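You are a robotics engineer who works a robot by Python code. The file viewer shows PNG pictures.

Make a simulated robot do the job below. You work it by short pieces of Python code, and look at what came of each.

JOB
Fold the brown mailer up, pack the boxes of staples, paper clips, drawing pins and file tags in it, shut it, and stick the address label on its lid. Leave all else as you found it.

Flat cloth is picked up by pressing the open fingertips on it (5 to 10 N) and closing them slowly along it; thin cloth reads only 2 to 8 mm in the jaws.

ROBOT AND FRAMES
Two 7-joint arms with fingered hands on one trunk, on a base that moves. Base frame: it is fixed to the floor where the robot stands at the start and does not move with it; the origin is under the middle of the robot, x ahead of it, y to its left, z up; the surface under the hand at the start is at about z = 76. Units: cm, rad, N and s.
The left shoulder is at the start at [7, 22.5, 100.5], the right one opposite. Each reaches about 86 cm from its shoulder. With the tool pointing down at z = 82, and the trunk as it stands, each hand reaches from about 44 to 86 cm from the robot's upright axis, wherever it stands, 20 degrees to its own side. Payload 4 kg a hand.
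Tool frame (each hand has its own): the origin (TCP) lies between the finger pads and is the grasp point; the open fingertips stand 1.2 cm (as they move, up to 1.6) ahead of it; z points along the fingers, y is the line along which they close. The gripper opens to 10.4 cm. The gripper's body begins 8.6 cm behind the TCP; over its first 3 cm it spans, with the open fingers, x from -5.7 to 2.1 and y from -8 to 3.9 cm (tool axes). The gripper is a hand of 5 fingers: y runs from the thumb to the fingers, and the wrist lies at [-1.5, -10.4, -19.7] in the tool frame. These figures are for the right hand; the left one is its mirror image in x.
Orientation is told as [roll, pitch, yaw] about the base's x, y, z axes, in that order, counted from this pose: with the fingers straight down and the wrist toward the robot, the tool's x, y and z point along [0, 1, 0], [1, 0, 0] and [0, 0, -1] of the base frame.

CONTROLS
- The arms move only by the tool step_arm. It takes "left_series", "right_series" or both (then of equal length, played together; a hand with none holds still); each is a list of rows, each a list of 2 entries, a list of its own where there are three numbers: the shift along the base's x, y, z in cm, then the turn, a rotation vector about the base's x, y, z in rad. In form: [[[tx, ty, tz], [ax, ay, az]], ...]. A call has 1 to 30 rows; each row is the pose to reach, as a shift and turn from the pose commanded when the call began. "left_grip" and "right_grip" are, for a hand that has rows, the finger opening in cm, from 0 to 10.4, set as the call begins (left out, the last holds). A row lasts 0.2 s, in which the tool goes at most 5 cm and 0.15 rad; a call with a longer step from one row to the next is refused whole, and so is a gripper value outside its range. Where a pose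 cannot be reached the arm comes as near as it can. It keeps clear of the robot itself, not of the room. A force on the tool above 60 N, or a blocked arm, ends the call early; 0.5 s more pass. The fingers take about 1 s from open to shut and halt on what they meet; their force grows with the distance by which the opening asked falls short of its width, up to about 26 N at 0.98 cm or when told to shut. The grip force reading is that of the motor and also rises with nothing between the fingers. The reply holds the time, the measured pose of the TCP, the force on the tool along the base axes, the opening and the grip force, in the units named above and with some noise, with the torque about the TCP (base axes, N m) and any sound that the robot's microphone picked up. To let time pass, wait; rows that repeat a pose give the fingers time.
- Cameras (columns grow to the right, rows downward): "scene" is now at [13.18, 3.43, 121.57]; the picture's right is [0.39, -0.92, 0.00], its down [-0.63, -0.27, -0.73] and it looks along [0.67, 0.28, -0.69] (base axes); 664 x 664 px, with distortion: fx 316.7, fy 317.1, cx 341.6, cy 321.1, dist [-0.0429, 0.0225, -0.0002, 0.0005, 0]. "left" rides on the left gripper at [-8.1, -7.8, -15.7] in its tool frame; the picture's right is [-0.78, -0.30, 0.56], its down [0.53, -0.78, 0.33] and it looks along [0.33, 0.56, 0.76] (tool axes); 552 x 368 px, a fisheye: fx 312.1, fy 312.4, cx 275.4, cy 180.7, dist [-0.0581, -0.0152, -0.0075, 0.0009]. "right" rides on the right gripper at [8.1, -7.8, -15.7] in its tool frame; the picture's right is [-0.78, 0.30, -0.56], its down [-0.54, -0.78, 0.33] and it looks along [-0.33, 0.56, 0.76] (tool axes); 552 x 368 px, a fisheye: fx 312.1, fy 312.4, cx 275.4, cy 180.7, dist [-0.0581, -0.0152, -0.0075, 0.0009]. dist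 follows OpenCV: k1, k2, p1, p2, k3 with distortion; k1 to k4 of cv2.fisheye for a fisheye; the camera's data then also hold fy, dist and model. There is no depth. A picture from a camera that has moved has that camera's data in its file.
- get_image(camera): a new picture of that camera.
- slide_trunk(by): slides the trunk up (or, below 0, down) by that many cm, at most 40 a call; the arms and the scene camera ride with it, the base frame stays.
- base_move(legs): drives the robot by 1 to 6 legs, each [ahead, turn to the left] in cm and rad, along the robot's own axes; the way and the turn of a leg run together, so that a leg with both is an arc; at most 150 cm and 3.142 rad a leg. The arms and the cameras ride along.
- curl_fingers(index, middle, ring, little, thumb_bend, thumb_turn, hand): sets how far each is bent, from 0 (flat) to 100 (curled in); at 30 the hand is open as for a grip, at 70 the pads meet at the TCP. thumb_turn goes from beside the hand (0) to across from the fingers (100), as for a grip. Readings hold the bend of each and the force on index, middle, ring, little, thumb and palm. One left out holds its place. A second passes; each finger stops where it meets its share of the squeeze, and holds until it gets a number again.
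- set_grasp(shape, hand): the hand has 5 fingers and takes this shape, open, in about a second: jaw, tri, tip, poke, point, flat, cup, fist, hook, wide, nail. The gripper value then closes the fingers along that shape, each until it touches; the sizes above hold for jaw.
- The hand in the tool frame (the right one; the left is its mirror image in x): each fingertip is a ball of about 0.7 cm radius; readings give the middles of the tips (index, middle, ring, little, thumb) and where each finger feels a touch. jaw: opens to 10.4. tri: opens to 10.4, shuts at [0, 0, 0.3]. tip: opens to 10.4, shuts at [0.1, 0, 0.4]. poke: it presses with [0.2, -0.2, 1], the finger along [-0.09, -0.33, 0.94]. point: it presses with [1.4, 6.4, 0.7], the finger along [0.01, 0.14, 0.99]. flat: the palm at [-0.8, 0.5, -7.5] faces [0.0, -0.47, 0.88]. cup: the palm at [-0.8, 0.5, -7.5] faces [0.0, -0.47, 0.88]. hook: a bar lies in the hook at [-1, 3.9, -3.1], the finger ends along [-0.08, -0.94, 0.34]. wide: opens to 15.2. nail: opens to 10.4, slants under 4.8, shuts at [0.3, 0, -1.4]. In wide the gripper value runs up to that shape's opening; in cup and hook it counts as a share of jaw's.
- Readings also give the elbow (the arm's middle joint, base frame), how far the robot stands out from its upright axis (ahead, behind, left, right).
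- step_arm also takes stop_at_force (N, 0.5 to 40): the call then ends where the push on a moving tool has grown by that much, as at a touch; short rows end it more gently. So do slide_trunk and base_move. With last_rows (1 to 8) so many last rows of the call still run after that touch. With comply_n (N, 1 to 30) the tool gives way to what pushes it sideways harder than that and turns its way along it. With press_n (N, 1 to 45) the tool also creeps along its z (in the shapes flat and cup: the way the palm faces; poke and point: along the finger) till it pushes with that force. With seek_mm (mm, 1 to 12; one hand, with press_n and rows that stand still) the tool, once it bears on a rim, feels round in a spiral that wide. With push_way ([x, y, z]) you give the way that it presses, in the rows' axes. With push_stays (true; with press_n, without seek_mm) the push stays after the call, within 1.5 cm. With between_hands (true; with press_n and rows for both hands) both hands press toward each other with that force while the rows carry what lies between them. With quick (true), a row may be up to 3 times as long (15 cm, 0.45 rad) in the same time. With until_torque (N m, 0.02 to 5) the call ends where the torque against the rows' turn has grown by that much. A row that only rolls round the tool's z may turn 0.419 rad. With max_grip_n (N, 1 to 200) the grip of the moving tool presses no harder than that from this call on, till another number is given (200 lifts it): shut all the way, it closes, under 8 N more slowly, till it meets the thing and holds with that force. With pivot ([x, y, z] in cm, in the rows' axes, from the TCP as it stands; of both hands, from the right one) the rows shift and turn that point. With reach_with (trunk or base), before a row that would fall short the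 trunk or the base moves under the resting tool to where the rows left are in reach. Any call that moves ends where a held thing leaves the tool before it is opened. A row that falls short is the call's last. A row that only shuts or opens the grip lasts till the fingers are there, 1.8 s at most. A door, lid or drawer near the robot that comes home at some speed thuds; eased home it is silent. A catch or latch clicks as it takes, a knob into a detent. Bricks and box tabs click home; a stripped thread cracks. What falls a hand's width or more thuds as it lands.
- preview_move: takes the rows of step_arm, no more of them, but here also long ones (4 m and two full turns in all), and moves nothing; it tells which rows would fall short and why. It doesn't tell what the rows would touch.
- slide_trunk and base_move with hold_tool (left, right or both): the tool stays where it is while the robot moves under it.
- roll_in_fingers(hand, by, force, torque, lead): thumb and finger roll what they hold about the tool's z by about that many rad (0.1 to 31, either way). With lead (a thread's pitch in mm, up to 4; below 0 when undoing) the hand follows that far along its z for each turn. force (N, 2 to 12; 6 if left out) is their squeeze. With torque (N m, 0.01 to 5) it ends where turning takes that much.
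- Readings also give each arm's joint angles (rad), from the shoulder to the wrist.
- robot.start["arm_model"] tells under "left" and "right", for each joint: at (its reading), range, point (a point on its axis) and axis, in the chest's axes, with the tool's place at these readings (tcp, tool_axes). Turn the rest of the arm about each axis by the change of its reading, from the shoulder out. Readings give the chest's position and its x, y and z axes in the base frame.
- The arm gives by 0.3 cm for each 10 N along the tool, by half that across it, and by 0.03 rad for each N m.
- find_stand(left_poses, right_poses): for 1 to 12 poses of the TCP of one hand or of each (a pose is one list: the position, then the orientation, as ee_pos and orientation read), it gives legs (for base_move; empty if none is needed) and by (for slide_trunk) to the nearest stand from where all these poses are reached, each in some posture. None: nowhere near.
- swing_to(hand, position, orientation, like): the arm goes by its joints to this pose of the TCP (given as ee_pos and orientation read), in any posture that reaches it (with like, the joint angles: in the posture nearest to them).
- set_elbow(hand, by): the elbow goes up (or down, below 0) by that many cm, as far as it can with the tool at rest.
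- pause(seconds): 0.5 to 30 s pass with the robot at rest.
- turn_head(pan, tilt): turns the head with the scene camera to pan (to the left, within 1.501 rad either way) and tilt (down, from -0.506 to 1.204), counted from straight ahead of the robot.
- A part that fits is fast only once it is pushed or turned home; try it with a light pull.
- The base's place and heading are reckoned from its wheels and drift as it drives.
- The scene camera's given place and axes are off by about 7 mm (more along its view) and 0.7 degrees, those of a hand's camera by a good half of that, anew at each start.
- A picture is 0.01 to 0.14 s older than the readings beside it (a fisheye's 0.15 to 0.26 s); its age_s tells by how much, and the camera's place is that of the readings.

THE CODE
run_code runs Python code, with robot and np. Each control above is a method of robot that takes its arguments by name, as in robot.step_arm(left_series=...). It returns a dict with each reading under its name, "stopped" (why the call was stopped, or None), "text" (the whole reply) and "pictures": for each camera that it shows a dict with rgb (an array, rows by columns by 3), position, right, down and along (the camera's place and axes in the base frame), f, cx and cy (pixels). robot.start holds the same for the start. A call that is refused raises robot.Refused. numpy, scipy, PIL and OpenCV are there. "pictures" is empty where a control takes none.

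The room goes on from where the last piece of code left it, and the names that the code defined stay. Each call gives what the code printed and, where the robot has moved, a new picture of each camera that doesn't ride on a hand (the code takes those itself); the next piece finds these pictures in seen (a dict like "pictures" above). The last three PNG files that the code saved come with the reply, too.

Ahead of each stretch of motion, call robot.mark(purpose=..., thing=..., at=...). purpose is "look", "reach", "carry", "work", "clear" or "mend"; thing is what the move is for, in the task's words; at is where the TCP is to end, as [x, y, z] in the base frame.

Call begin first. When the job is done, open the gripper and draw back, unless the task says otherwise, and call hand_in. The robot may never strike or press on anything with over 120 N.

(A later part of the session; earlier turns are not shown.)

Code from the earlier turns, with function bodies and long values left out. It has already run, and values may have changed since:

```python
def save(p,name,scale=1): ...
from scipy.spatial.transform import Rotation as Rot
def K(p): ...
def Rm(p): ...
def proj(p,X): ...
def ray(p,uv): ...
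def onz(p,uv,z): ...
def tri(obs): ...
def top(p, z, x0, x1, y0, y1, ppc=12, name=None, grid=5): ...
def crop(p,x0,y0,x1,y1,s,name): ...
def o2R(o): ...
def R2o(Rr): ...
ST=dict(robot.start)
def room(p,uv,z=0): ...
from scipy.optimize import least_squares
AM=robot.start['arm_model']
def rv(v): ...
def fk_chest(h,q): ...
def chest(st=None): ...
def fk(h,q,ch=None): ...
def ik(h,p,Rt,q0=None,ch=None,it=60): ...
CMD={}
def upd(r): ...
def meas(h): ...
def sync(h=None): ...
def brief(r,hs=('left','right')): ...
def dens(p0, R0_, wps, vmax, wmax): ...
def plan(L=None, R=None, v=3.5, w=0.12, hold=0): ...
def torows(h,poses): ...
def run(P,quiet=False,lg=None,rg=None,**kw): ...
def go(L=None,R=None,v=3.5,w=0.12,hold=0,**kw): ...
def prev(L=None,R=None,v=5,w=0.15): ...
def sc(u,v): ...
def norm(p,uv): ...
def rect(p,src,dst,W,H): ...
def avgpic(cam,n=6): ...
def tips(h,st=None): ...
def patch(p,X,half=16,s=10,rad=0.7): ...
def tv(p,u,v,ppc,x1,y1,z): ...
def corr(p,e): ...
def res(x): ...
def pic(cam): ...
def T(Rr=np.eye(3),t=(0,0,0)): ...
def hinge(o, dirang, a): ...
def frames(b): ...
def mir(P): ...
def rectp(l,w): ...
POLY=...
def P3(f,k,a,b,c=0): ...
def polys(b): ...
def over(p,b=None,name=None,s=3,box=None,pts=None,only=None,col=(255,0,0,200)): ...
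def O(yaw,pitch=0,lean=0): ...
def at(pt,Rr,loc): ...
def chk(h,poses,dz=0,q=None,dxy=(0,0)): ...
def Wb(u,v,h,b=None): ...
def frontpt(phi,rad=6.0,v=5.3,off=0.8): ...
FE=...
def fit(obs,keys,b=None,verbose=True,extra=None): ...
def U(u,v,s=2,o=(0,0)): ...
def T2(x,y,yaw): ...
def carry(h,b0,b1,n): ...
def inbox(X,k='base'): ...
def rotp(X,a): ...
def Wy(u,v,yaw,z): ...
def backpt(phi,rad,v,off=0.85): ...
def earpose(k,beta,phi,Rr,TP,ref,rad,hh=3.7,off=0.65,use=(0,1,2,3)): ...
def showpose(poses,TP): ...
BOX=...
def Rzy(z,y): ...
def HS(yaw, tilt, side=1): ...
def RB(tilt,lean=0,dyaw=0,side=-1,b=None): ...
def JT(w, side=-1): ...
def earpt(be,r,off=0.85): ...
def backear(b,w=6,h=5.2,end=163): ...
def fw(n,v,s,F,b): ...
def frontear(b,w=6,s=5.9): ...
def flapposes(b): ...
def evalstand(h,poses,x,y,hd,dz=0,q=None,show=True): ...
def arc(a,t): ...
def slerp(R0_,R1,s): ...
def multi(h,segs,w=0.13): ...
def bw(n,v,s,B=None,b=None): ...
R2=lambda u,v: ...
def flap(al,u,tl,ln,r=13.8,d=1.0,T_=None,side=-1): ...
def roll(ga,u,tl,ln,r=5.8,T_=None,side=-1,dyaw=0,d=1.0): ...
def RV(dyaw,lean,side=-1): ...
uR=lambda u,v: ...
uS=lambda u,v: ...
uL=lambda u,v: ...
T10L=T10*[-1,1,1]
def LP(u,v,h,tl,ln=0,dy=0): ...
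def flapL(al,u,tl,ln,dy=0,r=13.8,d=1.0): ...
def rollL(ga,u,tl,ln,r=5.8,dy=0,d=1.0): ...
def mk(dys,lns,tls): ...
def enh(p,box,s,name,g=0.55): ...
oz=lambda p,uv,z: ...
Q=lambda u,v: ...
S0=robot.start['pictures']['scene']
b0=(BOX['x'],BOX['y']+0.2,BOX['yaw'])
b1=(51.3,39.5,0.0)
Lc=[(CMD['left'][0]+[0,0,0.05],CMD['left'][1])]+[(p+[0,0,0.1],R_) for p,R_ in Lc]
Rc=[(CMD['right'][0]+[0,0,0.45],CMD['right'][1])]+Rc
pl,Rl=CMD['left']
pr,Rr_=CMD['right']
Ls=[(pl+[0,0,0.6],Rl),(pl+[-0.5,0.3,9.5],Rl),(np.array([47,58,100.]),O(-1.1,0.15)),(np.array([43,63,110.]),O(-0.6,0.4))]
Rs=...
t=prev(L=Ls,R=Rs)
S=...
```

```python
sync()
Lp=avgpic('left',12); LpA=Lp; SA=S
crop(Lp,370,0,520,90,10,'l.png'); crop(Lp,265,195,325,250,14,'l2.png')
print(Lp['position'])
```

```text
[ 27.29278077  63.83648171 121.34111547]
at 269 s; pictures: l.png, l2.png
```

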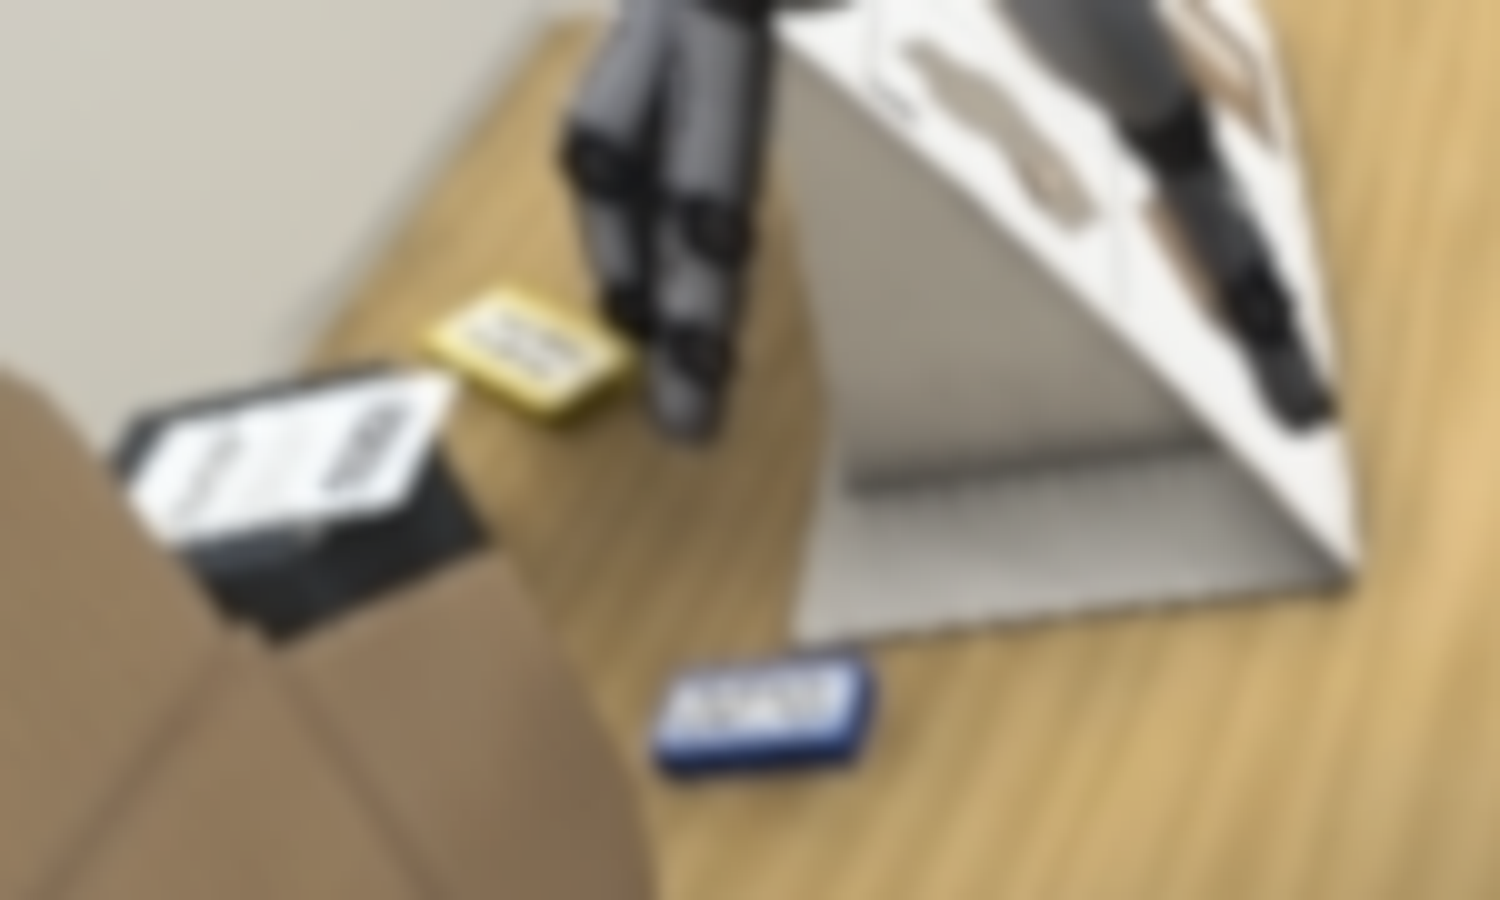

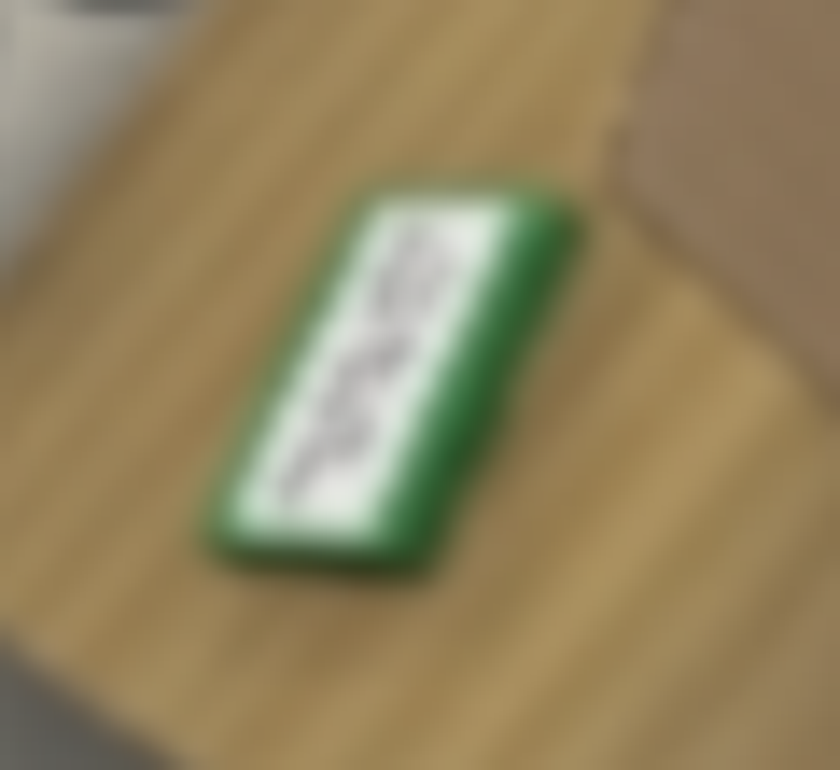

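```python
Q2=lambda u,v:U(u,v,10,(370,0))
for n,q,z in [('y far-left',(412,340),77.8),('y near-left',(548,408),77.8),('y near-right',(640,350),77.8),('y far-right',(505,283),77.8),('y bottom',(555,432),76),
   ('blue',(652,752),77.6),('blue',(852,735),77.6),('blue',(865,658),77.6),('blue',(680,668),77.6),('card bl',(1358,590),76),('foot',(792,648),76),('strut',(842,490),76.3)]:
    print(n,oz(Lp,Q2(*q),z).round(1))
Q3=lambda u,v:U(u,v,14,(265,195))
for q in [(200,545),(400,555),(545,182),(362,185)]: print('green',oz(Lp,Q3(*q),77.6).round(1))
print('green b',oz(Lp,Q3(428,585),76).round(1),oz(Lp,Q3(590,222),76).round(1))
print(tri([(SA,Q(660,287)),(Lp,Q2(768,20))])); print(tri([(SA,Q(660,287)),(S0,U(1017,392,2))]))
print('label fl',tri([(SA,Q(430,565)),(Lp,Q2(398,502))]),'fr',tri([(SA,Q(564,525)),(Lp,Q2(468,372))]))
print('label fl',tri([(SA,Q(430,565)),(S0,U(930,510,2))]),'bl',tri([(SA,Q(331,455)),(S0,U(928,461,2))]))
print('yel',tri([(SA,Q(665,592)),(Lp,Q2(555,432))]))
```

```text
y far-left [ 93.3 -23.2  77.8]
y near-left [ 84.3 -16.6  77.8]
y near-right [ 81.7 -20.2  77.8]
y far-right [ 90.5 -26.9  77.8]
y bottom [ 85.6 -18.1  76. ]
blue [72.3  3.5 77.6]
blue [65.9  2.8 77.6]
blue [66.6 -0.9 77.6]
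blue [73.  -0.6 77.6]
card bl [51.9 -7.2 76. ]
foot [70.9 -3.8 76. ]
strut [ 71.6 -12.3  76.3]
green [87.5 60.1 77.6]
green [82.9 58.5 77.6]
green [85.9 51.8 77.6]
green [90.2 53.2 77.6]
green b [83.9 58.5 76. ] [86.3 51.6 76. ]
(array([ 60.96593979,  -0.44692977, 100.84332021]), [np.float64(4.038972168442799), np.float64(4.0389721684428075)])
(array([ 62.28233571,  -1.09177804, 104.50190939]), [np.float64(0.09884278279387913), np.float64(0.09884278279390077)])
label fl (array([79.4976708 , -0.22438306, 84.05455186]), [np.float64(0.06794325011889137), np.float64(0.06794325011887917)]) fr (array([80.29456522, -7.77320624, 84.21074327]), [np.float64(0.08789705287671494), np.float64(0.08789705287670538)])
label fl (array([74.45379346,  1.94701327, 87.29707267]), [np.float64(0.04882382649076877), np.float64(0.048823826490768774)]) bl (array([83.79152945,  3.41031662, 88.15263104]), [np.float64(0.10676379831702752), np.float64(0.10676379831705743)])
yel (array([ 84.42964017, -16.58721155,  76.60465683]), [np.float64(0.2382470078501602), np.float64(0.2382470078501717)])
at 269 s; pictures: none, as the robot has not moved
```

```python
robot.mark(purpose='reach',thing='yellow box behind the card (file tags)',at=[87.3,-21.5,77.5])
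r=upd(robot.slide_trunk(by=5))
r=upd(robot.base_move(legs=[[35.8,-0.915]])); brief(r); print(r['text'].split('trunk travel')[1]); sync()
Lp=avgpic('left',8); save(Lp,'l.png',2.5); Rp=pic('right'); save(Rp,'r.png',2); print(r['left_elbow'],r['right_elbow'])
```

```text
t=274.0 stopped=None
 l p=[69.88, -10.11, 114.78] o=[-0.001, -0.398, -1.516] F=[-0.6, -0.5, -0.1] T=[0.04, 0.01, 0.03] w=6.57 ff=[0.0, 0.1, 0.0, 0.1, 0.0, 0.0] q=[0.72, 2.04, -0.57, 2.16, -1.04, 0.51, 3.0]
 r p=[39.05, -41.23, 102.12] o=[0.013, -0.222, -0.578] F=[-0.4, -0.1, 1.2] T=[-0.03, 0.0, 0.02] w=9.81 ff=[0.0, 0.1, 0.0, 0.0, 0.0, 0.0] q=[1.45, 0.62, -1.36, 1.79, 0.99, -1.01, 0.7]
 left (down, up): [-66.9, 27.1]
robot x, y, heading: [17.24, 15.22, -1.145]
stands out: [68.1, 27.0, 59.8, 47.0]
chest position: [17.45, 15.25, 117.3]
chest axes: [[0.4112, -0.9115, 0.0002], [0.9115, 0.4112, -0.0003], [0.0002, 0.0003, 1.0]]
head pan, tilt: [-0.098, 0.801]
[64.67, 37.39, 129.09] [-4.75, -32.99, 114.58]
at 274 s; pictures: scene, l.png, r.png
```

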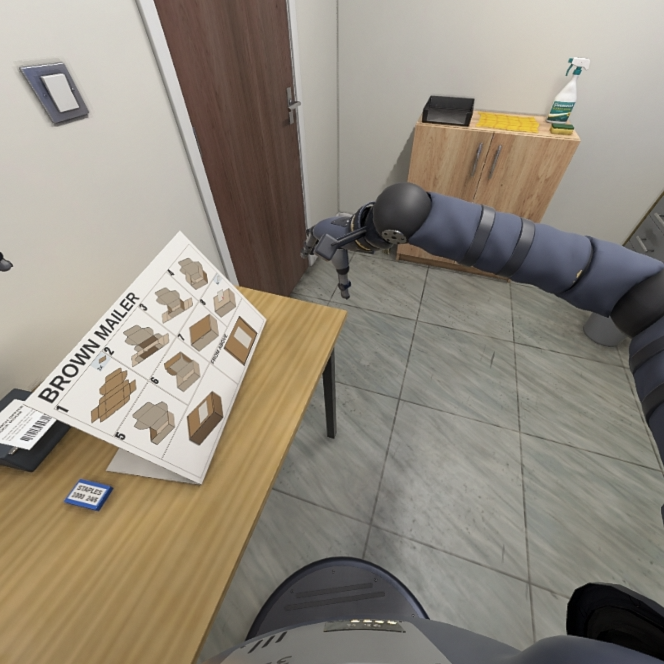

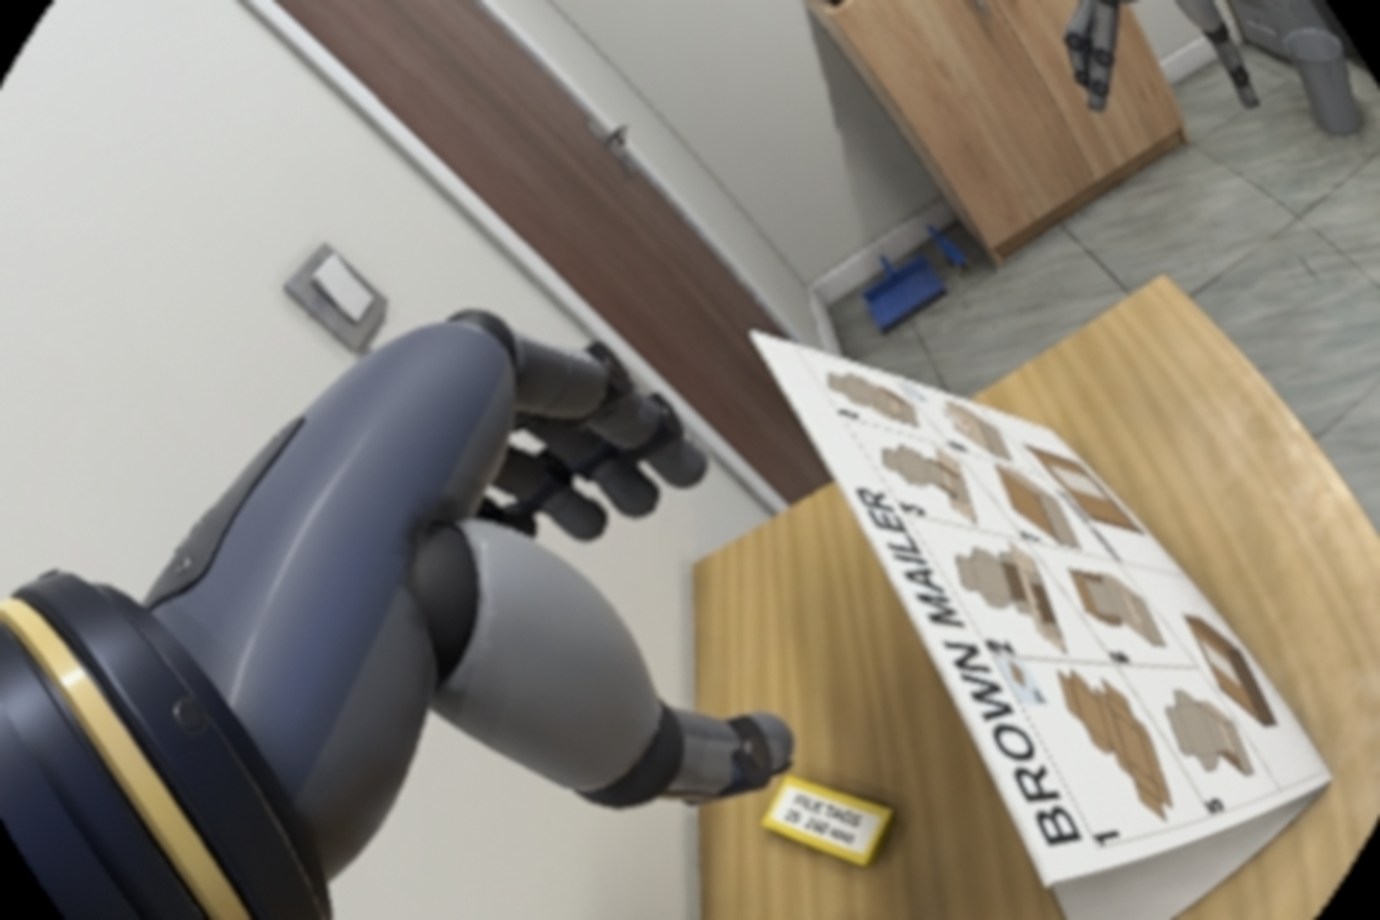

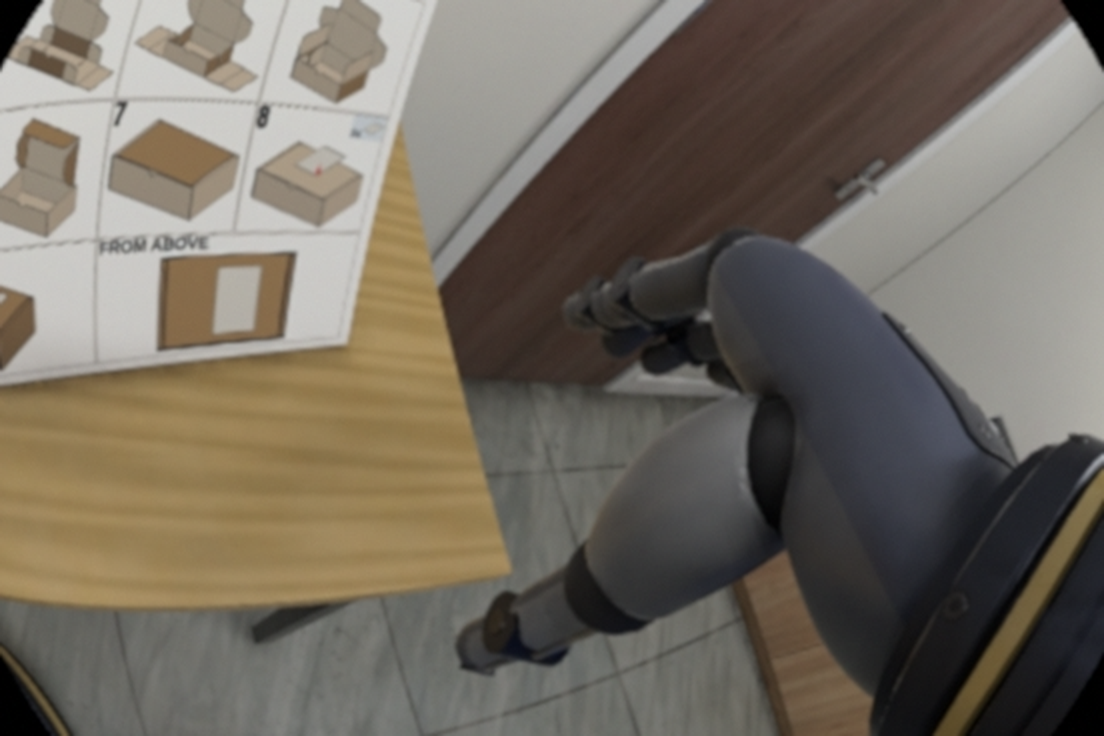

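```python
LpB=avgpic('left',12); RpB=avgpic('right',24); SB=avgpic('scene',12)
crop(LpB,290,295,370,355,14,'l.png'); crop(RpB,40,40,210,190,8,'r.png'); crop(SB,0,360,160,530,7,'s.png')
print(tri([(LpB,R2(1046,886)),(SB,np.array([25,401.]))]), tri([(LpB,R2(750,330)),(SB,np.array([180,231.]))]), tri([(LpB,R2(1331,778)),(SB,np.array([202,484.]))]))
```

```text
(array([ 66.38831849,  -3.72882594, 102.40584231]), [np.float64(0.13159955149130523), np.float64(0.13159955149130786)]) (array([ 74.12908419, -44.57221976, 102.7706813 ]), [np.float64(0.2003400175034834), np.float64(0.2003400175034925)]) (array([51.49791387, -6.61352658, 76.51694466]), [np.float64(0.10805961463399001), np.float64(0.10805961463398694)])
at 274 s; pictures: l.png, r.png, s.png
```

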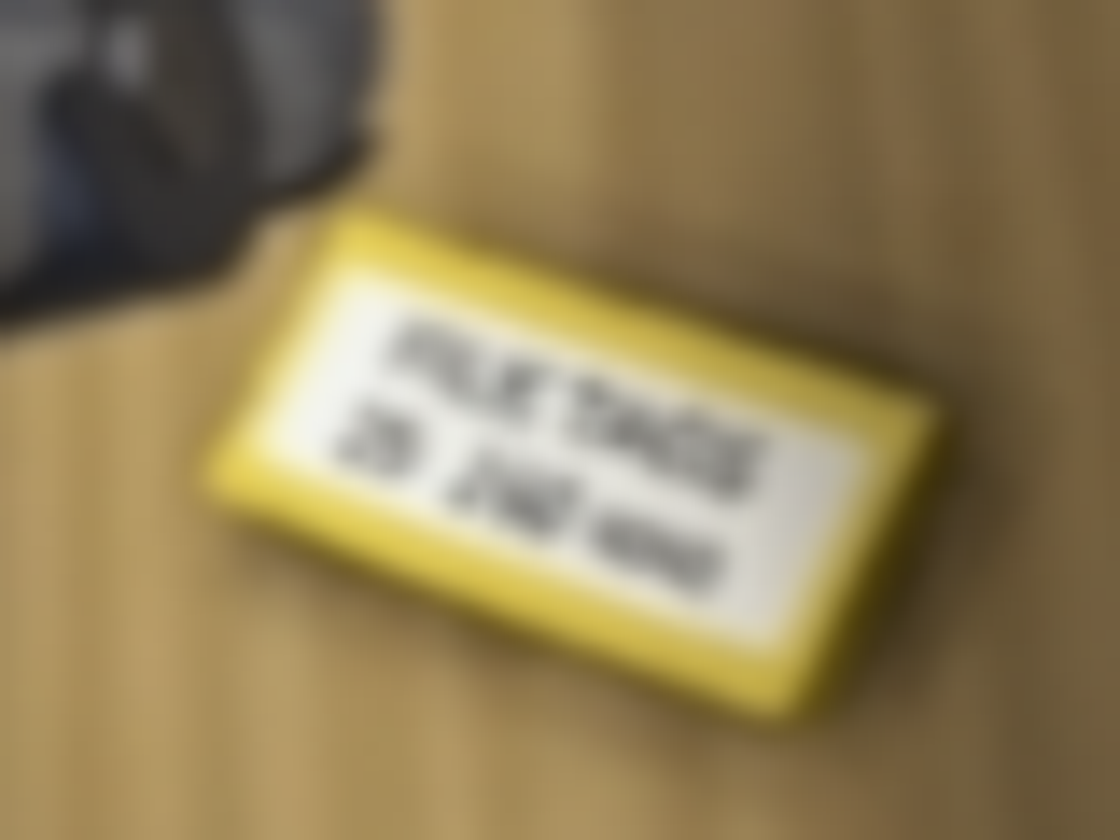

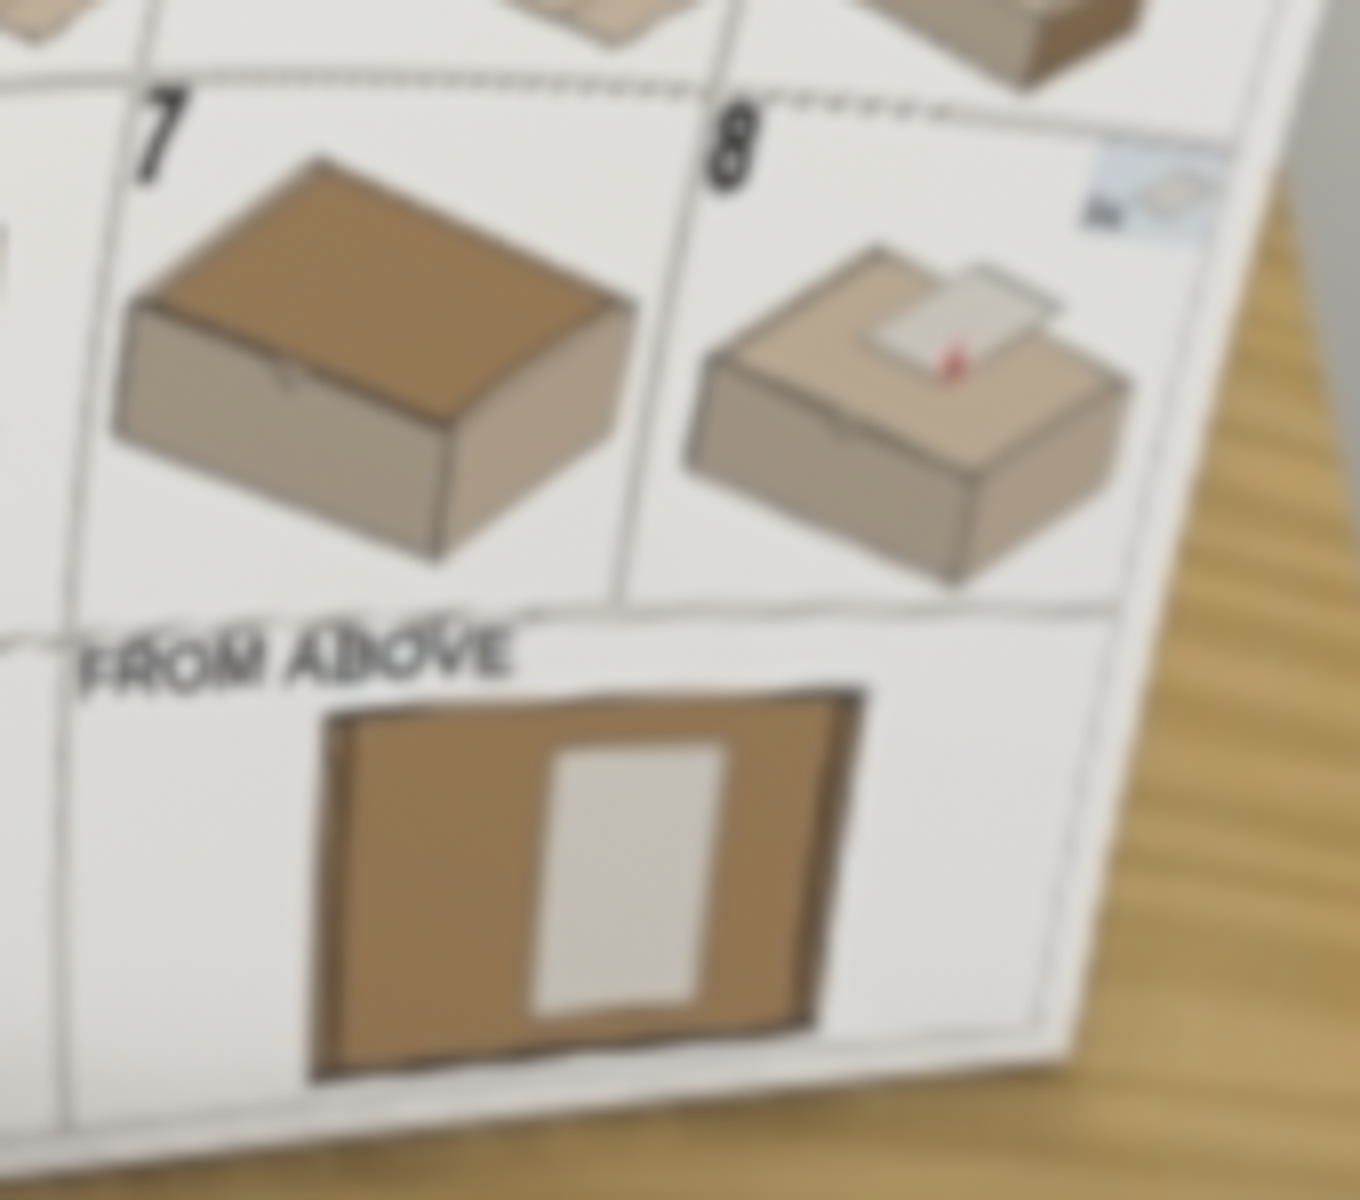

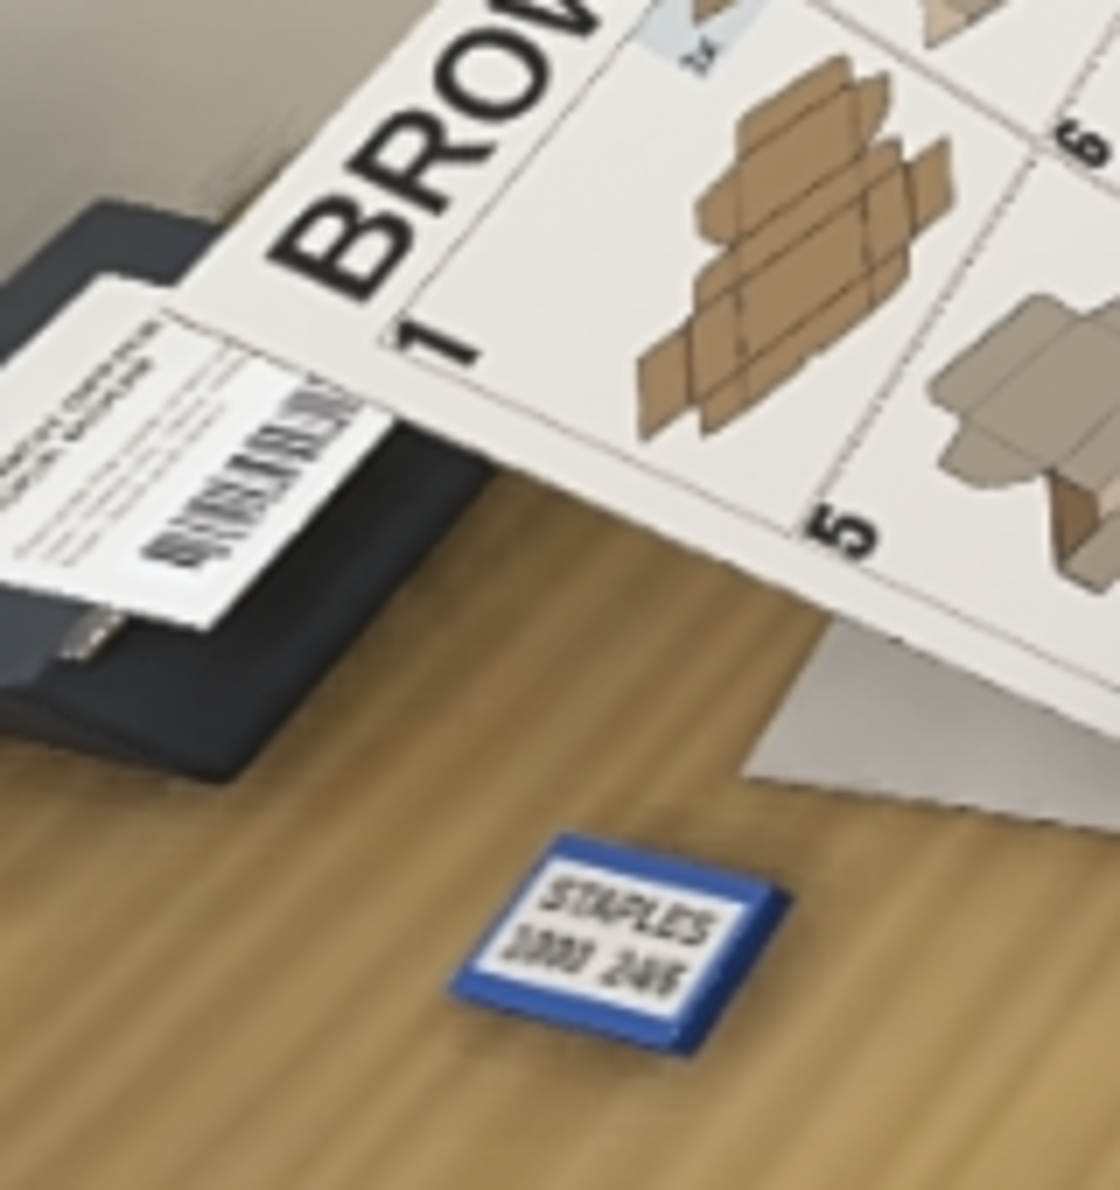

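```python
import cv2
Q4=lambda u,v:U(u,v,8,(40,40))
def nrm(p,uv):
    d=np.array(ray(p,uv)).reshape(-1)[-3:]; return np.array([d@p['right']/(d@p['along']),d@p['down']/(d@p['along'])])
src=np.array([nrm(RpB,Q4(*q)) for q in [(326,712),(868,685),(817,1030),(308,1086)]],np.float32)
dst=np.array([(7.9,11.65),(7.9,-11.65),(-7.9,-11.65),(-7.9,11.65)],np.float32)
Hh=cv2.getPerspectiveTransform(src,dst)
lab=cv2.perspectiveTransform(np.array([[nrm(RpB,Q4(*q)) for q in [(555,749),(727,742),(694,1001),(531,1019),(357,716),(834,693)]]],np.float32),Hh)[0]
print(lab.round(2),lab[:4].mean(0))
Q5=lambda u,v:U(u,v,14,(290,295))
for z in (77.4,77.8,78.2):
    Y=np.array([oz(LpB,Q5(*q),z) for q in [(345,200),(950,405),(795,730),(195,485)]])
    print(Y.round(1).tolist(),Y.mean(0).round(2),np.linalg.norm(Y-np.roll(Y,1,0),axis=1).round(1),np.arctan2(*(Y[0]+Y[3]-Y[1]-Y[2])[1::-1]))
Q6=lambda u,v:U(u,v,7,(0,360))
Bq=np.array([oz(SB,Q6(*q),77.6) for q in [(560,830),(775,880),(675,1045),(445,992)]]); print(Bq.round(1),Bq.mean(0), oz(SB,Q6(693,1058),76),oz(SB,Q6(795,897),76))
print('label fl',tri([(SB,Q6(205,632)),(LpA,Q2(398,502))]),'printer fl',oz(SB,Q6(228,785),76))
```

```text
[[  5.76   1.74]
 [  5.65  -5.74]
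 [ -5.92  -5.68]
 [ -5.99   1.72]
 [  7.65  10.32]
 [  7.6  -10.18]] [-0.12526977 -1.989927  ]
[[90.4, -27.2, 77.4], [81.6, -20.4, 77.4], [84.4, -16.5, 77.4], [93.3, -23.3, 77.4]] [ 87.42 -21.87  77.4 ] [ 4.8 11.1  4.8 11.2] -0.6529984848257082
[[90.2, -26.9, 77.8], [81.4, -20.2, 77.8], [84.2, -16.4, 77.8], [93.0, -23.1, 77.8]] [ 87.2  -21.67  77.8 ] [ 4.8 11.   4.8 11.1] -0.6529984848257078
[[89.9, -26.7, 78.2], [81.2, -20.0, 78.2], [84.0, -16.2, 78.2], [92.8, -22.9, 78.2]] [ 86.99 -21.46  78.2 ] [ 4.7 10.9  4.7 11. ] -0.6529984848257077
[[72.8 -0.1 77.6]
 [66.5 -0.9 77.6]
 [65.9  2.8 77.6]
 [72.2  3.7 77.6]] [69.35449745  1.39017034 77.6       ] [66.3777017   2.90858172 76.        ] [66.8730426  -0.81000188 76.        ]
label fl (array([79.80034856, -0.58583965, 83.88601853]), [np.float64(0.029762450941532292), np.float64(0.029762450941537278)]) printer fl [83.59916098  1.73831027 76.        ]
at 274 s; pictures: none, as the robot has not moved
```

```python
CARD=[np.array(x) for x in ([51.5,-6.6,76.3],[66.4,-3.7,102.5],[74.2,-44.6,102.7])]
def segd(a,b,c,d,n=25):
    A=np.linspace(a,b,n); B=np.linspace(c,d,60); return np.linalg.norm(A[:,None]-B[None],axis=2).min()
def wrist(h):
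    p,R_=meas(h); return p+R_@np.array([1.5 if h=='left' else -1.5,-10.4,-19.7])
def cardclr(h):
    e=np.array(ST[h+'_elbow']); w=wrist(h); return round(min(segd(e,w,CARD[0],CARD[1]),segd(e,w,CARD[1],CARD[2])),1), e.round(0), w.round(0)
Ry=O(-0.653); gy=np.array([87.2,-21.7,77.3])-Ry@np.array([0.3,0,0])
Ls=[(np.array([79,-14,109.]),O(-1.15,0.2)),(np.array([85,-19.5,98.]),O(-0.8,0.05)),(gy+[0,0,10],Ry),(gy,Ry)]
chk('left',Ls); t=prev(L=Ls)
if 'short' not in t:
    robot.mark(purpose='reach',thing='box of file tags',at=list(map(float,gy.round(1))))
    r=upd(robot.set_grasp(shape='wide',hand='left')); print(r['left_fingertips'],r['left_width'])
    r=go(L=Ls[:3],v=4,w=0.13,lg=13.6,hold=1); print(cardclr('left'),r['left_fingertips'])
    Lp=avgpic('left',6); Yc=[np.array([87.2,-21.7,77.8])+rv([0,0,-0.653])@np.array([a*5.5,b*2.35,0]) for a,b in((1,1),(1,-1),(-1,-1),(-1,1))]
    over(Lp,name='l.png',s=2.5,pts=Yc,only=[])
```

```text
l [ 79. -14. 109.] err 0.0 0.00 q [-0.13  2.53 -0.37  1.94  0.01  0.11  2.42] margin 0.04 elb [ 61.  21. 143.] wr [ 75.  -0. 126.]
l [ 85.  -19.5  98. ] err 4.2 0.13 q [-0.69  2.57 -0.28  1.64 -0.07  0.03  3.  ] margin 0.00 elb [ 65.   8. 137.] wr [ 80.  -7. 115.]
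l [ 87.  -21.9  87.3] err 0.0 0.00 q [-1.06  2.39  0.24  1.39  1.35 -0.4   1.39] margin 0.09 elb [ 70.   7. 128.] wr [ 80. -14. 107.]
l [ 87.  -21.9  77.3] err 10.0 0.15 q [-1.15  2.57  0.06  1.28  0.8  -0.18  2.19] margin 0.00 elb [ 68.   2. 127.] wr [ 81. -16. 104.]
left hand would fall short: row 5, 6, 7, 8, 9, 10, 11 (row 5: joint 2, 7 at its end (1 is at the shoulder); short by 3.4 cm and 0.105 rad; another posture of the arm reaches the last pose; with reach_with the robot looks for a place from which the rows are in reach)
left fingertips at the last pose, as now bent (base frame): [[89.7, -24.7, 77.0], [90.7, -23.5, 77.0], [91.7, -22.1, 77.4], [92.9, -21.1, 78.6], [83.8, -19.5, 77.1]]
at 274 s; pictures: scene
```

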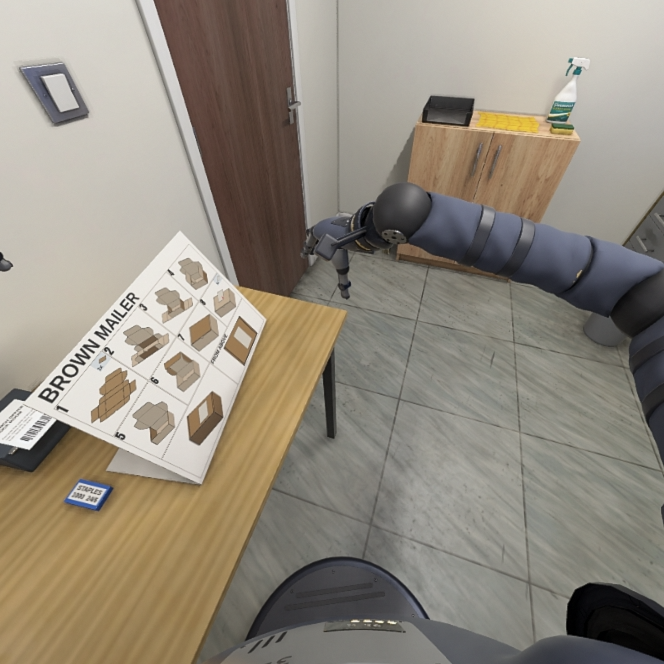

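```python
def ike(h,p,R_,ez,q0,ch=None):
    ch=ch or chest(); rg=np.array(AM[h]['range'])
    def f(q):
        P,Rm,pts=fk(h,q,ch)[:3]
        return np.r_[P-p,Rot.from_matrix(Rm@R_.T).as_rotvec()*20,(pts[3][2]-ez)*0.1]
    best=None
    for s0 in q0:
        s=least_squares(f,np.clip(s0,rg[:,0]+1e-3,rg[:,1]-1e-3),bounds=(rg[:,0],rg[:,1]))
        if best is None or s.cost<best.cost-1e-4: best=s
    q=best.x; pts=np.array(fk(h,q,ch)[2])
    return q,np.linalg.norm(best.fun[:6]),np.minimum(q-rg[:,0],rg[:,1]-q).min(),pts
seeds=[np.array([0.3,1.3,-0.3,1.5,-1.2,0.8,2.5])]
for p,R_ in [CMD['left']]+Ls:
    print(p.round(0))
    for ez in (100,105,110,115,120):
        q,e,m,pts=ike('left',p,R_,ez,seeds)
        print('  ',ez,'e %.1f m %.2f'%(e,m),q.round(2),pts[3].round(0),'card %.1f'%min(segd(pts[3],pts[5],CARD[0],CARD[1]),segd(pts[3],pts[5],CARD[1],CARD[2])))
```

```text
[ 70. -10. 115.]
   100 e 1.3 m 0.00 [ 1.21  1.86 -0.9   2.13 -1.18  0.73  3.  ] [ 67.  38. 121.] card 28.9
   105 e 1.1 m 0.00 [ 1.06  1.89 -0.79  2.13 -1.15  0.68  3.  ] [ 67.  38. 123.] card 28.9
   110 e 0.8 m 0.00 [ 0.96  1.93 -0.72  2.14 -1.12  0.64  3.  ] [ 66.  38. 124.] card 28.9
   115 e 0.6 m 0.00 [ 0.88  1.96 -0.66  2.15 -1.1   0.6   3.  ] [ 66.  38. 126.] card 28.9
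   120 e 0.4 m 0.00 [ 0.82  1.99 -0.62  2.15 -1.08  0.56  3.  ] [ 65.  38. 127.] card 28.9
[ 79. -14. 109.]
   100 e 0.9 m 0.00 [-0.06  2.37 -0.32  1.91 -0.68  0.2   3.  ] [ 64.  25. 140.] card 25.6
   105 e 0.8 m 0.00 [-0.07  2.39 -0.32  1.91 -0.67  0.19  3.  ] [ 63.  24. 141.] card 25.6
   110 e 0.7 m 0.00 [-0.07  2.4  -0.33  1.92 -0.66  0.18  3.  ] [ 63.  24. 141.] card 25.5
   115 e 0.5 m 0.00 [-0.08  2.41 -0.33  1.92 -0.65  0.17  3.  ] [ 63.  24. 141.] card 25.5
   120 e 0.4 m 0.00 [-0.08  2.42 -0.33  1.92 -0.64  0.17  3.  ] [ 63.  24. 141.] card 25.5
[ 85. -20.  98.]
   100 e 8.2 m 0.00 [ 2.17  1.1  -2.57  1.24 -0.86  0.62  3.  ] [ 73.  17. 125.] card 24.0
   105 e 8.2 m 0.00 [ 2.17  1.1  -2.57  1.24 -0.86  0.62  3.  ] [ 73.  17. 125.] card 24.0
   110 e 8.2 m 0.00 [ 2.17  1.1  -2.57  1.23 -0.86  0.62  3.  ] [ 73.  17. 125.] card 24.0
   115 e 8.2 m 0.00 [ 2.17  1.09 -2.57  1.23 -0.86  0.62  3.  ] [ 73.  17. 125.] card 24.0
   120 e 8.2 m 0.00 [ 2.17  1.09 -2.57  1.23 -0.86  0.62  3.  ] [ 73.  17. 125.] card 24.1
[ 87. -22.  87.]
   100 e 7.8 m 0.00 [ 1.82  0.94 -2.57  1.04 -0.6   0.4   3.  ] [ 73.  10. 121.] card 18.1
   105 e 7.8 m 0.00 [ 1.82  0.94 -2.57  1.04 -0.6   0.4   3.  ] [ 73.  10. 121.] card 18.1
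   110 e 7.8 m 0.00 [ 1.82  0.94 -2.57  1.04 -0.6   0.4   3.  ] [ 73.  10. 121.] card 18.1
   115 e 7.8 m 0.00 [ 1.82  0.94 -2.57  1.04 -0.6   0.4   3.  ] [ 73.  10. 121.] card 18.1
   120 e 7.8 m 0.00 [ 1.82  0.94 -2.57  1.04 -0.6   0.4   3.  ] [ 73.  10. 121.] card 18.1
[ 87. -22.  77.]
   100 e 5.8 m 0.00 [ 1.58  0.85 -2.57  0.99 -0.47  0.15  3.  ] [ 72.   7. 116.] card 12.9
   105 e 5.8 m 0.00 [ 1.58  0.85 -2.57  0.99 -0.47  0.15  3.  ] [ 72.   8. 116.] card 12.9
   110 e 5.8 m 0.00 [ 1.58  0.85 -2.57  1.   -0.48  0.15  3.  ] [ 72.   8. 116.] card 12.9
   115 e 5.8 m 0.00 [ 1.58  0.86 -2.57  1.   -0.48  0.15  3.  ] [ 72.   8. 116.] card 12.9
   120 e 5.8 m 0.00 [ 1.58  0.86 -2.57  1.   -0.48  0.15  3.  ] [ 72.   8. 116.] card 13.0
at 274 s; pictures: none, as the robot has not moved
```

```python
seeds=[np.array([0.8,1.3,-1.0,1.5,1.3,-0.8,0.0])]
for p,R_ in Ls:
    print(p.round(0))
    for ez in (105,110,115,120,128):
        q,e,m,pts=ike('left',p,R_,ez,seeds)
        print('  ',ez,'e %.1f m %.2f'%(e,m),q.round(2),pts[3].round(0),'card %.1f'%min(segd(pts[3],pts[5],CARD[0],CARD[1]),segd(pts[3],pts[5],CARD[1],CARD[2])))
q0=np.array(ST['left_joint angles'])
for (p,R_),ez in ((Ls[0],124),(Ls[1],118),((np.array([82,-16,104.]),O(-0.9,0.1)),120)):
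    q1=ike('left',p,R_,ez,seeds)[0]; print('swing',p,q1.round(2))
    for s in np.linspace(0,1,7):
        P,Rm,pts=fk('left',q0+(q1-q0)*s,chest())[:3]
        tp=np.r_[T10L,[[-8.1,-7.8,-15.7]]]@Rm.T+P
        print('  ',P.round(0),np.round(R2o(Rm),2),'card %.1f'%min(segd(x,x,CARD[1],CARD[2],2) for x in tp),'xmax %.0f'%tp[:,0].max())
```

```text
[ 79. -14. 109.]
   105 e 0.0 m 0.48 [ 0.5   1.09  0.14  1.94  1.06 -1.53  0.26] [ 71.  22. 105.] card 20.6
   110 e 0.0 m 0.58 [ 0.46  1.29  0.04  1.94  1.19 -1.33  0.35] [ 72.  26. 110.] card 23.1
   115 e 0.0 m 0.58 [ 0.51  1.47 -0.15  1.94  1.29 -1.16  0.41] [ 72.  28. 115.] card 24.6
   120 e 0.0 m 0.00 [ 2.83  1.53 -2.57  1.94  1.36 -1.02  0.45] [ 72.  30. 119.] card 25.2
   128 e 0.2 m 0.00 [ 2.82  1.52 -2.57  1.93  1.36 -1.02  0.46] [ 72.  29. 119.] card 25.2
[ 85. -20.  98.]
   105 e 0.0 m 0.60 [ 0.71  1.02 -0.35  1.63  0.77 -1.41  0.55] [ 72.  18. 105.] card 14.0
   110 e 0.0 m 0.74 [ 0.92  1.17 -0.71  1.63  0.91 -1.27  0.68] [ 73.  20. 110.] card 16.2
   115 e 0.0 m 0.89 [ 1.32  1.27 -1.26  1.63  1.03 -1.12  0.79] [ 74.  20. 115.] card 17.7
   120 e 0.0 m 0.62 [ 1.86  1.26 -1.94  1.63  1.13 -0.97  0.88] [ 74.  20. 120.] card 17.9
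   128 e 0.0 m 0.00 [ 2.31  1.13 -2.57  1.63  1.26 -0.77  0.98] [ 73.  19. 126.] card 17.9
[ 87. -22.  87.]
   105 e 0.0 m 0.83 [ 0.81  0.99 -0.72  1.39  0.71 -1.18  0.78] [ 71.  15. 105.] card 10.6
   110 e 0.0 m 0.96 [ 1.08  1.09 -1.18  1.39  0.86 -1.05  0.92] [ 73.  16. 110.] card 11.9
   115 e 0.0 m 0.85 [ 1.45  1.11 -1.72  1.39  0.99 -0.91  1.05] [ 74.  15. 115.] card 11.9
   120 e 0.0 m 0.33 [ 1.79  1.04 -2.24  1.39  1.12 -0.74  1.17] [ 73.  13. 120.] card 11.9
   128 e 0.0 m 0.00 [ 1.96  0.93 -2.57  1.39  1.22 -0.6   1.27] [ 72.  11. 124.] card 11.9
[ 87. -22.  77.]
   105 e 0.0 m 1.13 [ 0.87  0.97 -1.09  1.23  0.73 -0.88  0.95] [ 71.  14. 105.] card 9.9
   110 e 0.0 m 0.94 [ 1.19  1.01 -1.63  1.23  0.86 -0.74  1.13] [ 73.  13. 110.] card 10.2
   115 e 0.0 m 0.38 [ 1.51  0.95 -2.19  1.23  0.98 -0.58  1.33] [ 73.  10. 115.] card 10.3
   120 e 0.0 m 0.00 [ 1.69  0.83 -2.57  1.23  1.04 -0.43  1.52] [ 72.   7. 118.] card 9.9
   128 e 0.1 m 0.00 [ 1.69  0.83 -2.57  1.24  1.04 -0.44  1.52] [ 72.   7. 118.] card 9.9
swing [ 79. -14. 109.] [ 2.82  1.53 -2.57  1.93  1.36 -1.02  0.46]
   [ 70. -10. 115.] [ 0.   -0.4  -1.52] card 10.2 xmax 75
   [ 72. -12. 120.] [-0.15 -0.8  -1.43] card 14.0 xmax 77
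   [ 77. -14. 124.] [-0.4  -1.04 -1.06] card 17.9 xmax 82
   [ 82. -15. 123.] [-0.6  -1.02 -0.68] card 19.1 xmax 88
   [ 84. -17. 119.] [-0.45 -0.83 -0.68] card 17.0 xmax 90
   [ 83. -17. 113.] [-0.18 -0.55 -0.89] card 13.3 xmax 89
   [ 79. -14. 109.] [ 0.   -0.2  -1.15] card 10.4 xmax 85
swing [ 85.  -19.5  98. ] [ 1.65  1.28 -1.67  1.63  1.09 -1.03  0.84]
   [ 70. -10. 115.] [ 0.   -0.4  -1.52] card 10.2 xmax 75
   [ 73. -14. 119.] [-0.17 -0.74 -1.41] card 12.9 xmax 78
   [ 79. -17. 121.] [-0.4  -0.94 -1.06] card 16.0 xmax 84
   [ 85. -19. 119.] [-0.56 -0.91 -0.69] card 17.5 xmax 91
   [ 89. -20. 112.] [-0.45 -0.71 -0.57] card 17.1 xmax 96
   [ 89. -21. 104.] [-0.21 -0.42 -0.64] card 15.3 xmax 96
   [ 85. -19.  98.] [ 0.   -0.05 -0.8 ] card 11.4 xmax 92
swing [ 82. -16. 104.] [ 2.07  1.41 -1.97  1.83  1.18 -1.07  0.76]
   [ 70. -10. 115.] [ 0.   -0.4  -1.52] card 10.2 xmax 75
   [ 72. -14. 120.] [-0.16 -0.76 -1.42] card 13.4 xmax 77
   [ 77. -16. 123.] [-0.41 -0.98 -1.06] card 16.8 xmax 83
   [ 83. -17. 122.] [-0.59 -0.96 -0.68] card 18.1 xmax 89
   [ 86. -18. 116.] [-0.47 -0.76 -0.59] card 16.6 xmax 93
   [ 86. -18. 109.] [-0.22 -0.47 -0.71] card 13.5 xmax 92
   [ 82. -16. 104.] [-0.  -0.1 -0.9] card 10.3 xmax 89
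at 274 s; pictures: none, as the robot has not moved
```

```python
p1,R1=np.array([82,-16,104.]),O(-0.9,0.1)
q1=ike('left',p1,R1,114,seeds)[0]; print(q1.round(2))
robot.mark(purpose='reach',thing='box of file tags',at=list(map(float,gy.round(1))))
r=upd(robot.swing_to(hand='left',position=list(map(float,p1)),orientation=list(map(float,R2o(R1))),like=list(map(float,q1)))); brief(r,['left']); sync('left'); print(cardclr('left'))
r=upd(robot.set_grasp(shape='wide',hand='left')); print(r['left_fingertips'],r['left_width'])
Ls=[(np.array([85.5,-20,96.]),O(-0.72,0.02)),(gy+[0,0,9],Ry),(gy,Ry)]
t=prev(L=Ls)
if 'short' not in t:
    r=go(L=Ls[:2],v=4,w=0.13,lg=13.6,hold=1); print(cardclr('left'),r['left_fingertips'])
    Lp=avgpic('left',6); Yc=[np.array([87.2,-21.7,77.8])+rv([0,0,-0.653])@np.array([a*5.5,b*2.35,0]) for a,b in((1,1),(1,-1),(-1,-1),(-1,1))]
    over(Lp,name='l.png',s=2.5,pts=Yc,only=[])
```

```text
[ 0.98  1.36 -0.73  1.83  1.07 -1.26  0.67]
Traceback (most recent call last):
  File "code127", line 4, in <module>
    r=upd(robot.swing_to(hand='left',position=list(map(float,p1)),orientation=list(map(float,R2o(R1))),like=list(map(float,q1)))); brief(r,['left']); sync('left'); print(cardclr('left'))
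          ~~~~~~~~~~~~~~^^^^^^^^^^^^^^^^^^^^^^^^^^^^^^^^^^^^^^^^^^^^^^^^^^^^^^^^^^^^^^^^^^^^^^^^^^^^^^^^^^^^^^^^^^^^^^^^^^^^^^^^
Refused: it found no way there; nothing moved
at 274 s; pictures: scene
```

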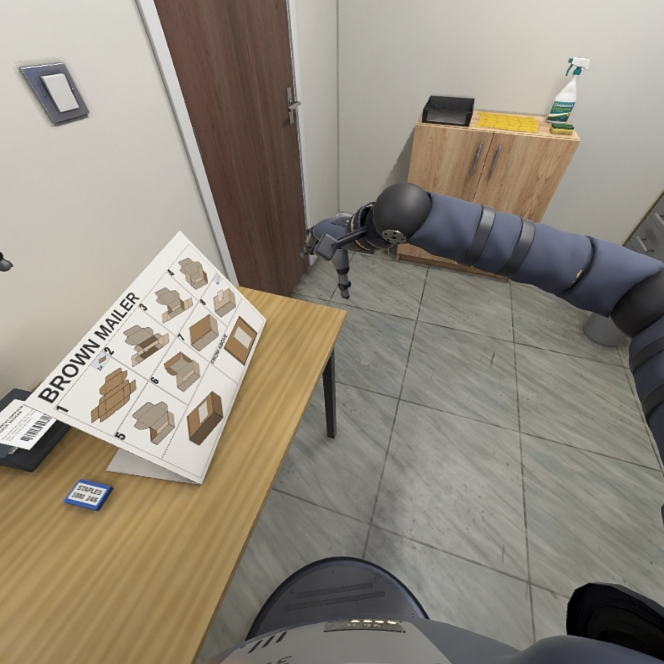

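```python
def swingchk(h,q1,n=7):
    q0=np.array(ST[h+'_joint angles'])
    for s in np.linspace(0,1,n):
        P,Rm,pts=fk(h,q0+(q1-q0)*s,chest())[:3]
        tp=np.r_[T10L,[[-8.1,-7.8,-15.7]]]@Rm.T+P
        print('  ',P.round(0),np.round(R2o(Rm),2),'card %.1f'%min(segd(x,x,CARD[1],CARD[2],2) for x in tp),'xmax %.0f'%tp[:,0].max(),'elb',pts[3].round(0))
swingchk('left',q1)
p2,R2_=np.array([77,-11,115.]),O(-1.2,0.45)
q2=ike('left',p2,R2_,122,[np.array([0.6,1.7,-0.4,2.0,1.3,-0.8,0.4])])[0]; print(q2.round(2)); swingchk('left',q2)
```

```text
[ 70. -10. 115.] [ 0.   -0.4  -1.52] card 10.2 xmax 75 elb [ 65.  38. 129.]
   [ 70. -15. 121.] [-0.04 -0.78 -1.54] card 14.6 xmax 75 elb [ 67.  37. 126.]
   [ 75. -18. 127.] [-0.16 -1.06 -1.29] card 19.5 xmax 80 elb [ 69.  35. 123.]
   [ 82. -18. 127.] [-0.38 -1.1  -0.81] card 22.0 xmax 87 elb [ 70.  33. 121.]
   [ 88. -18. 121.] [-0.34 -0.89 -0.61] card 20.8 xmax 93 elb [ 72.  30. 118.]
   [ 88. -17. 112.] [-0.14 -0.54 -0.67] card 16.3 xmax 94 elb [ 72.  28. 116.]
   [ 82. -16. 104.] [ 0.  -0.1 -0.9] card 10.3 xmax 89 elb [ 73.  24. 114.]
[ 1.07  1.83 -0.78  2.11  1.42 -0.72  0.46]
   [ 70. -10. 115.] [ 0.   -0.4  -1.52] card 10.2 xmax 75 elb [ 65.  38. 129.]
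   [ 68. -13. 120.] [-0.02 -0.68 -1.6 ] card 13.6 xmax 73 elb [ 65.  38. 128.]
   [ 70. -15. 125.] [-0.01 -0.92 -1.53] card 17.7 xmax 75 elb [ 66.  38. 126.]
   [ 75. -15. 127.] [-0.06 -1.02 -1.31] card 20.2 xmax 79 elb [ 66.  38. 125.]
   [ 79. -14. 125.] [-0.09 -0.95 -1.11] card 20.0 xmax 83 elb [ 67.  37. 124.]
   [ 80. -13. 121.] [-0.04 -0.73 -1.07] card 17.2 xmax 85 elb [ 67.  37. 123.]
   [ 77. -11. 115.] [ 0.   -0.45 -1.2 ] card 12.6 xmax 83 elb [ 68.  36. 122.]
at 274 s; pictures: none, as the robot has not moved
```

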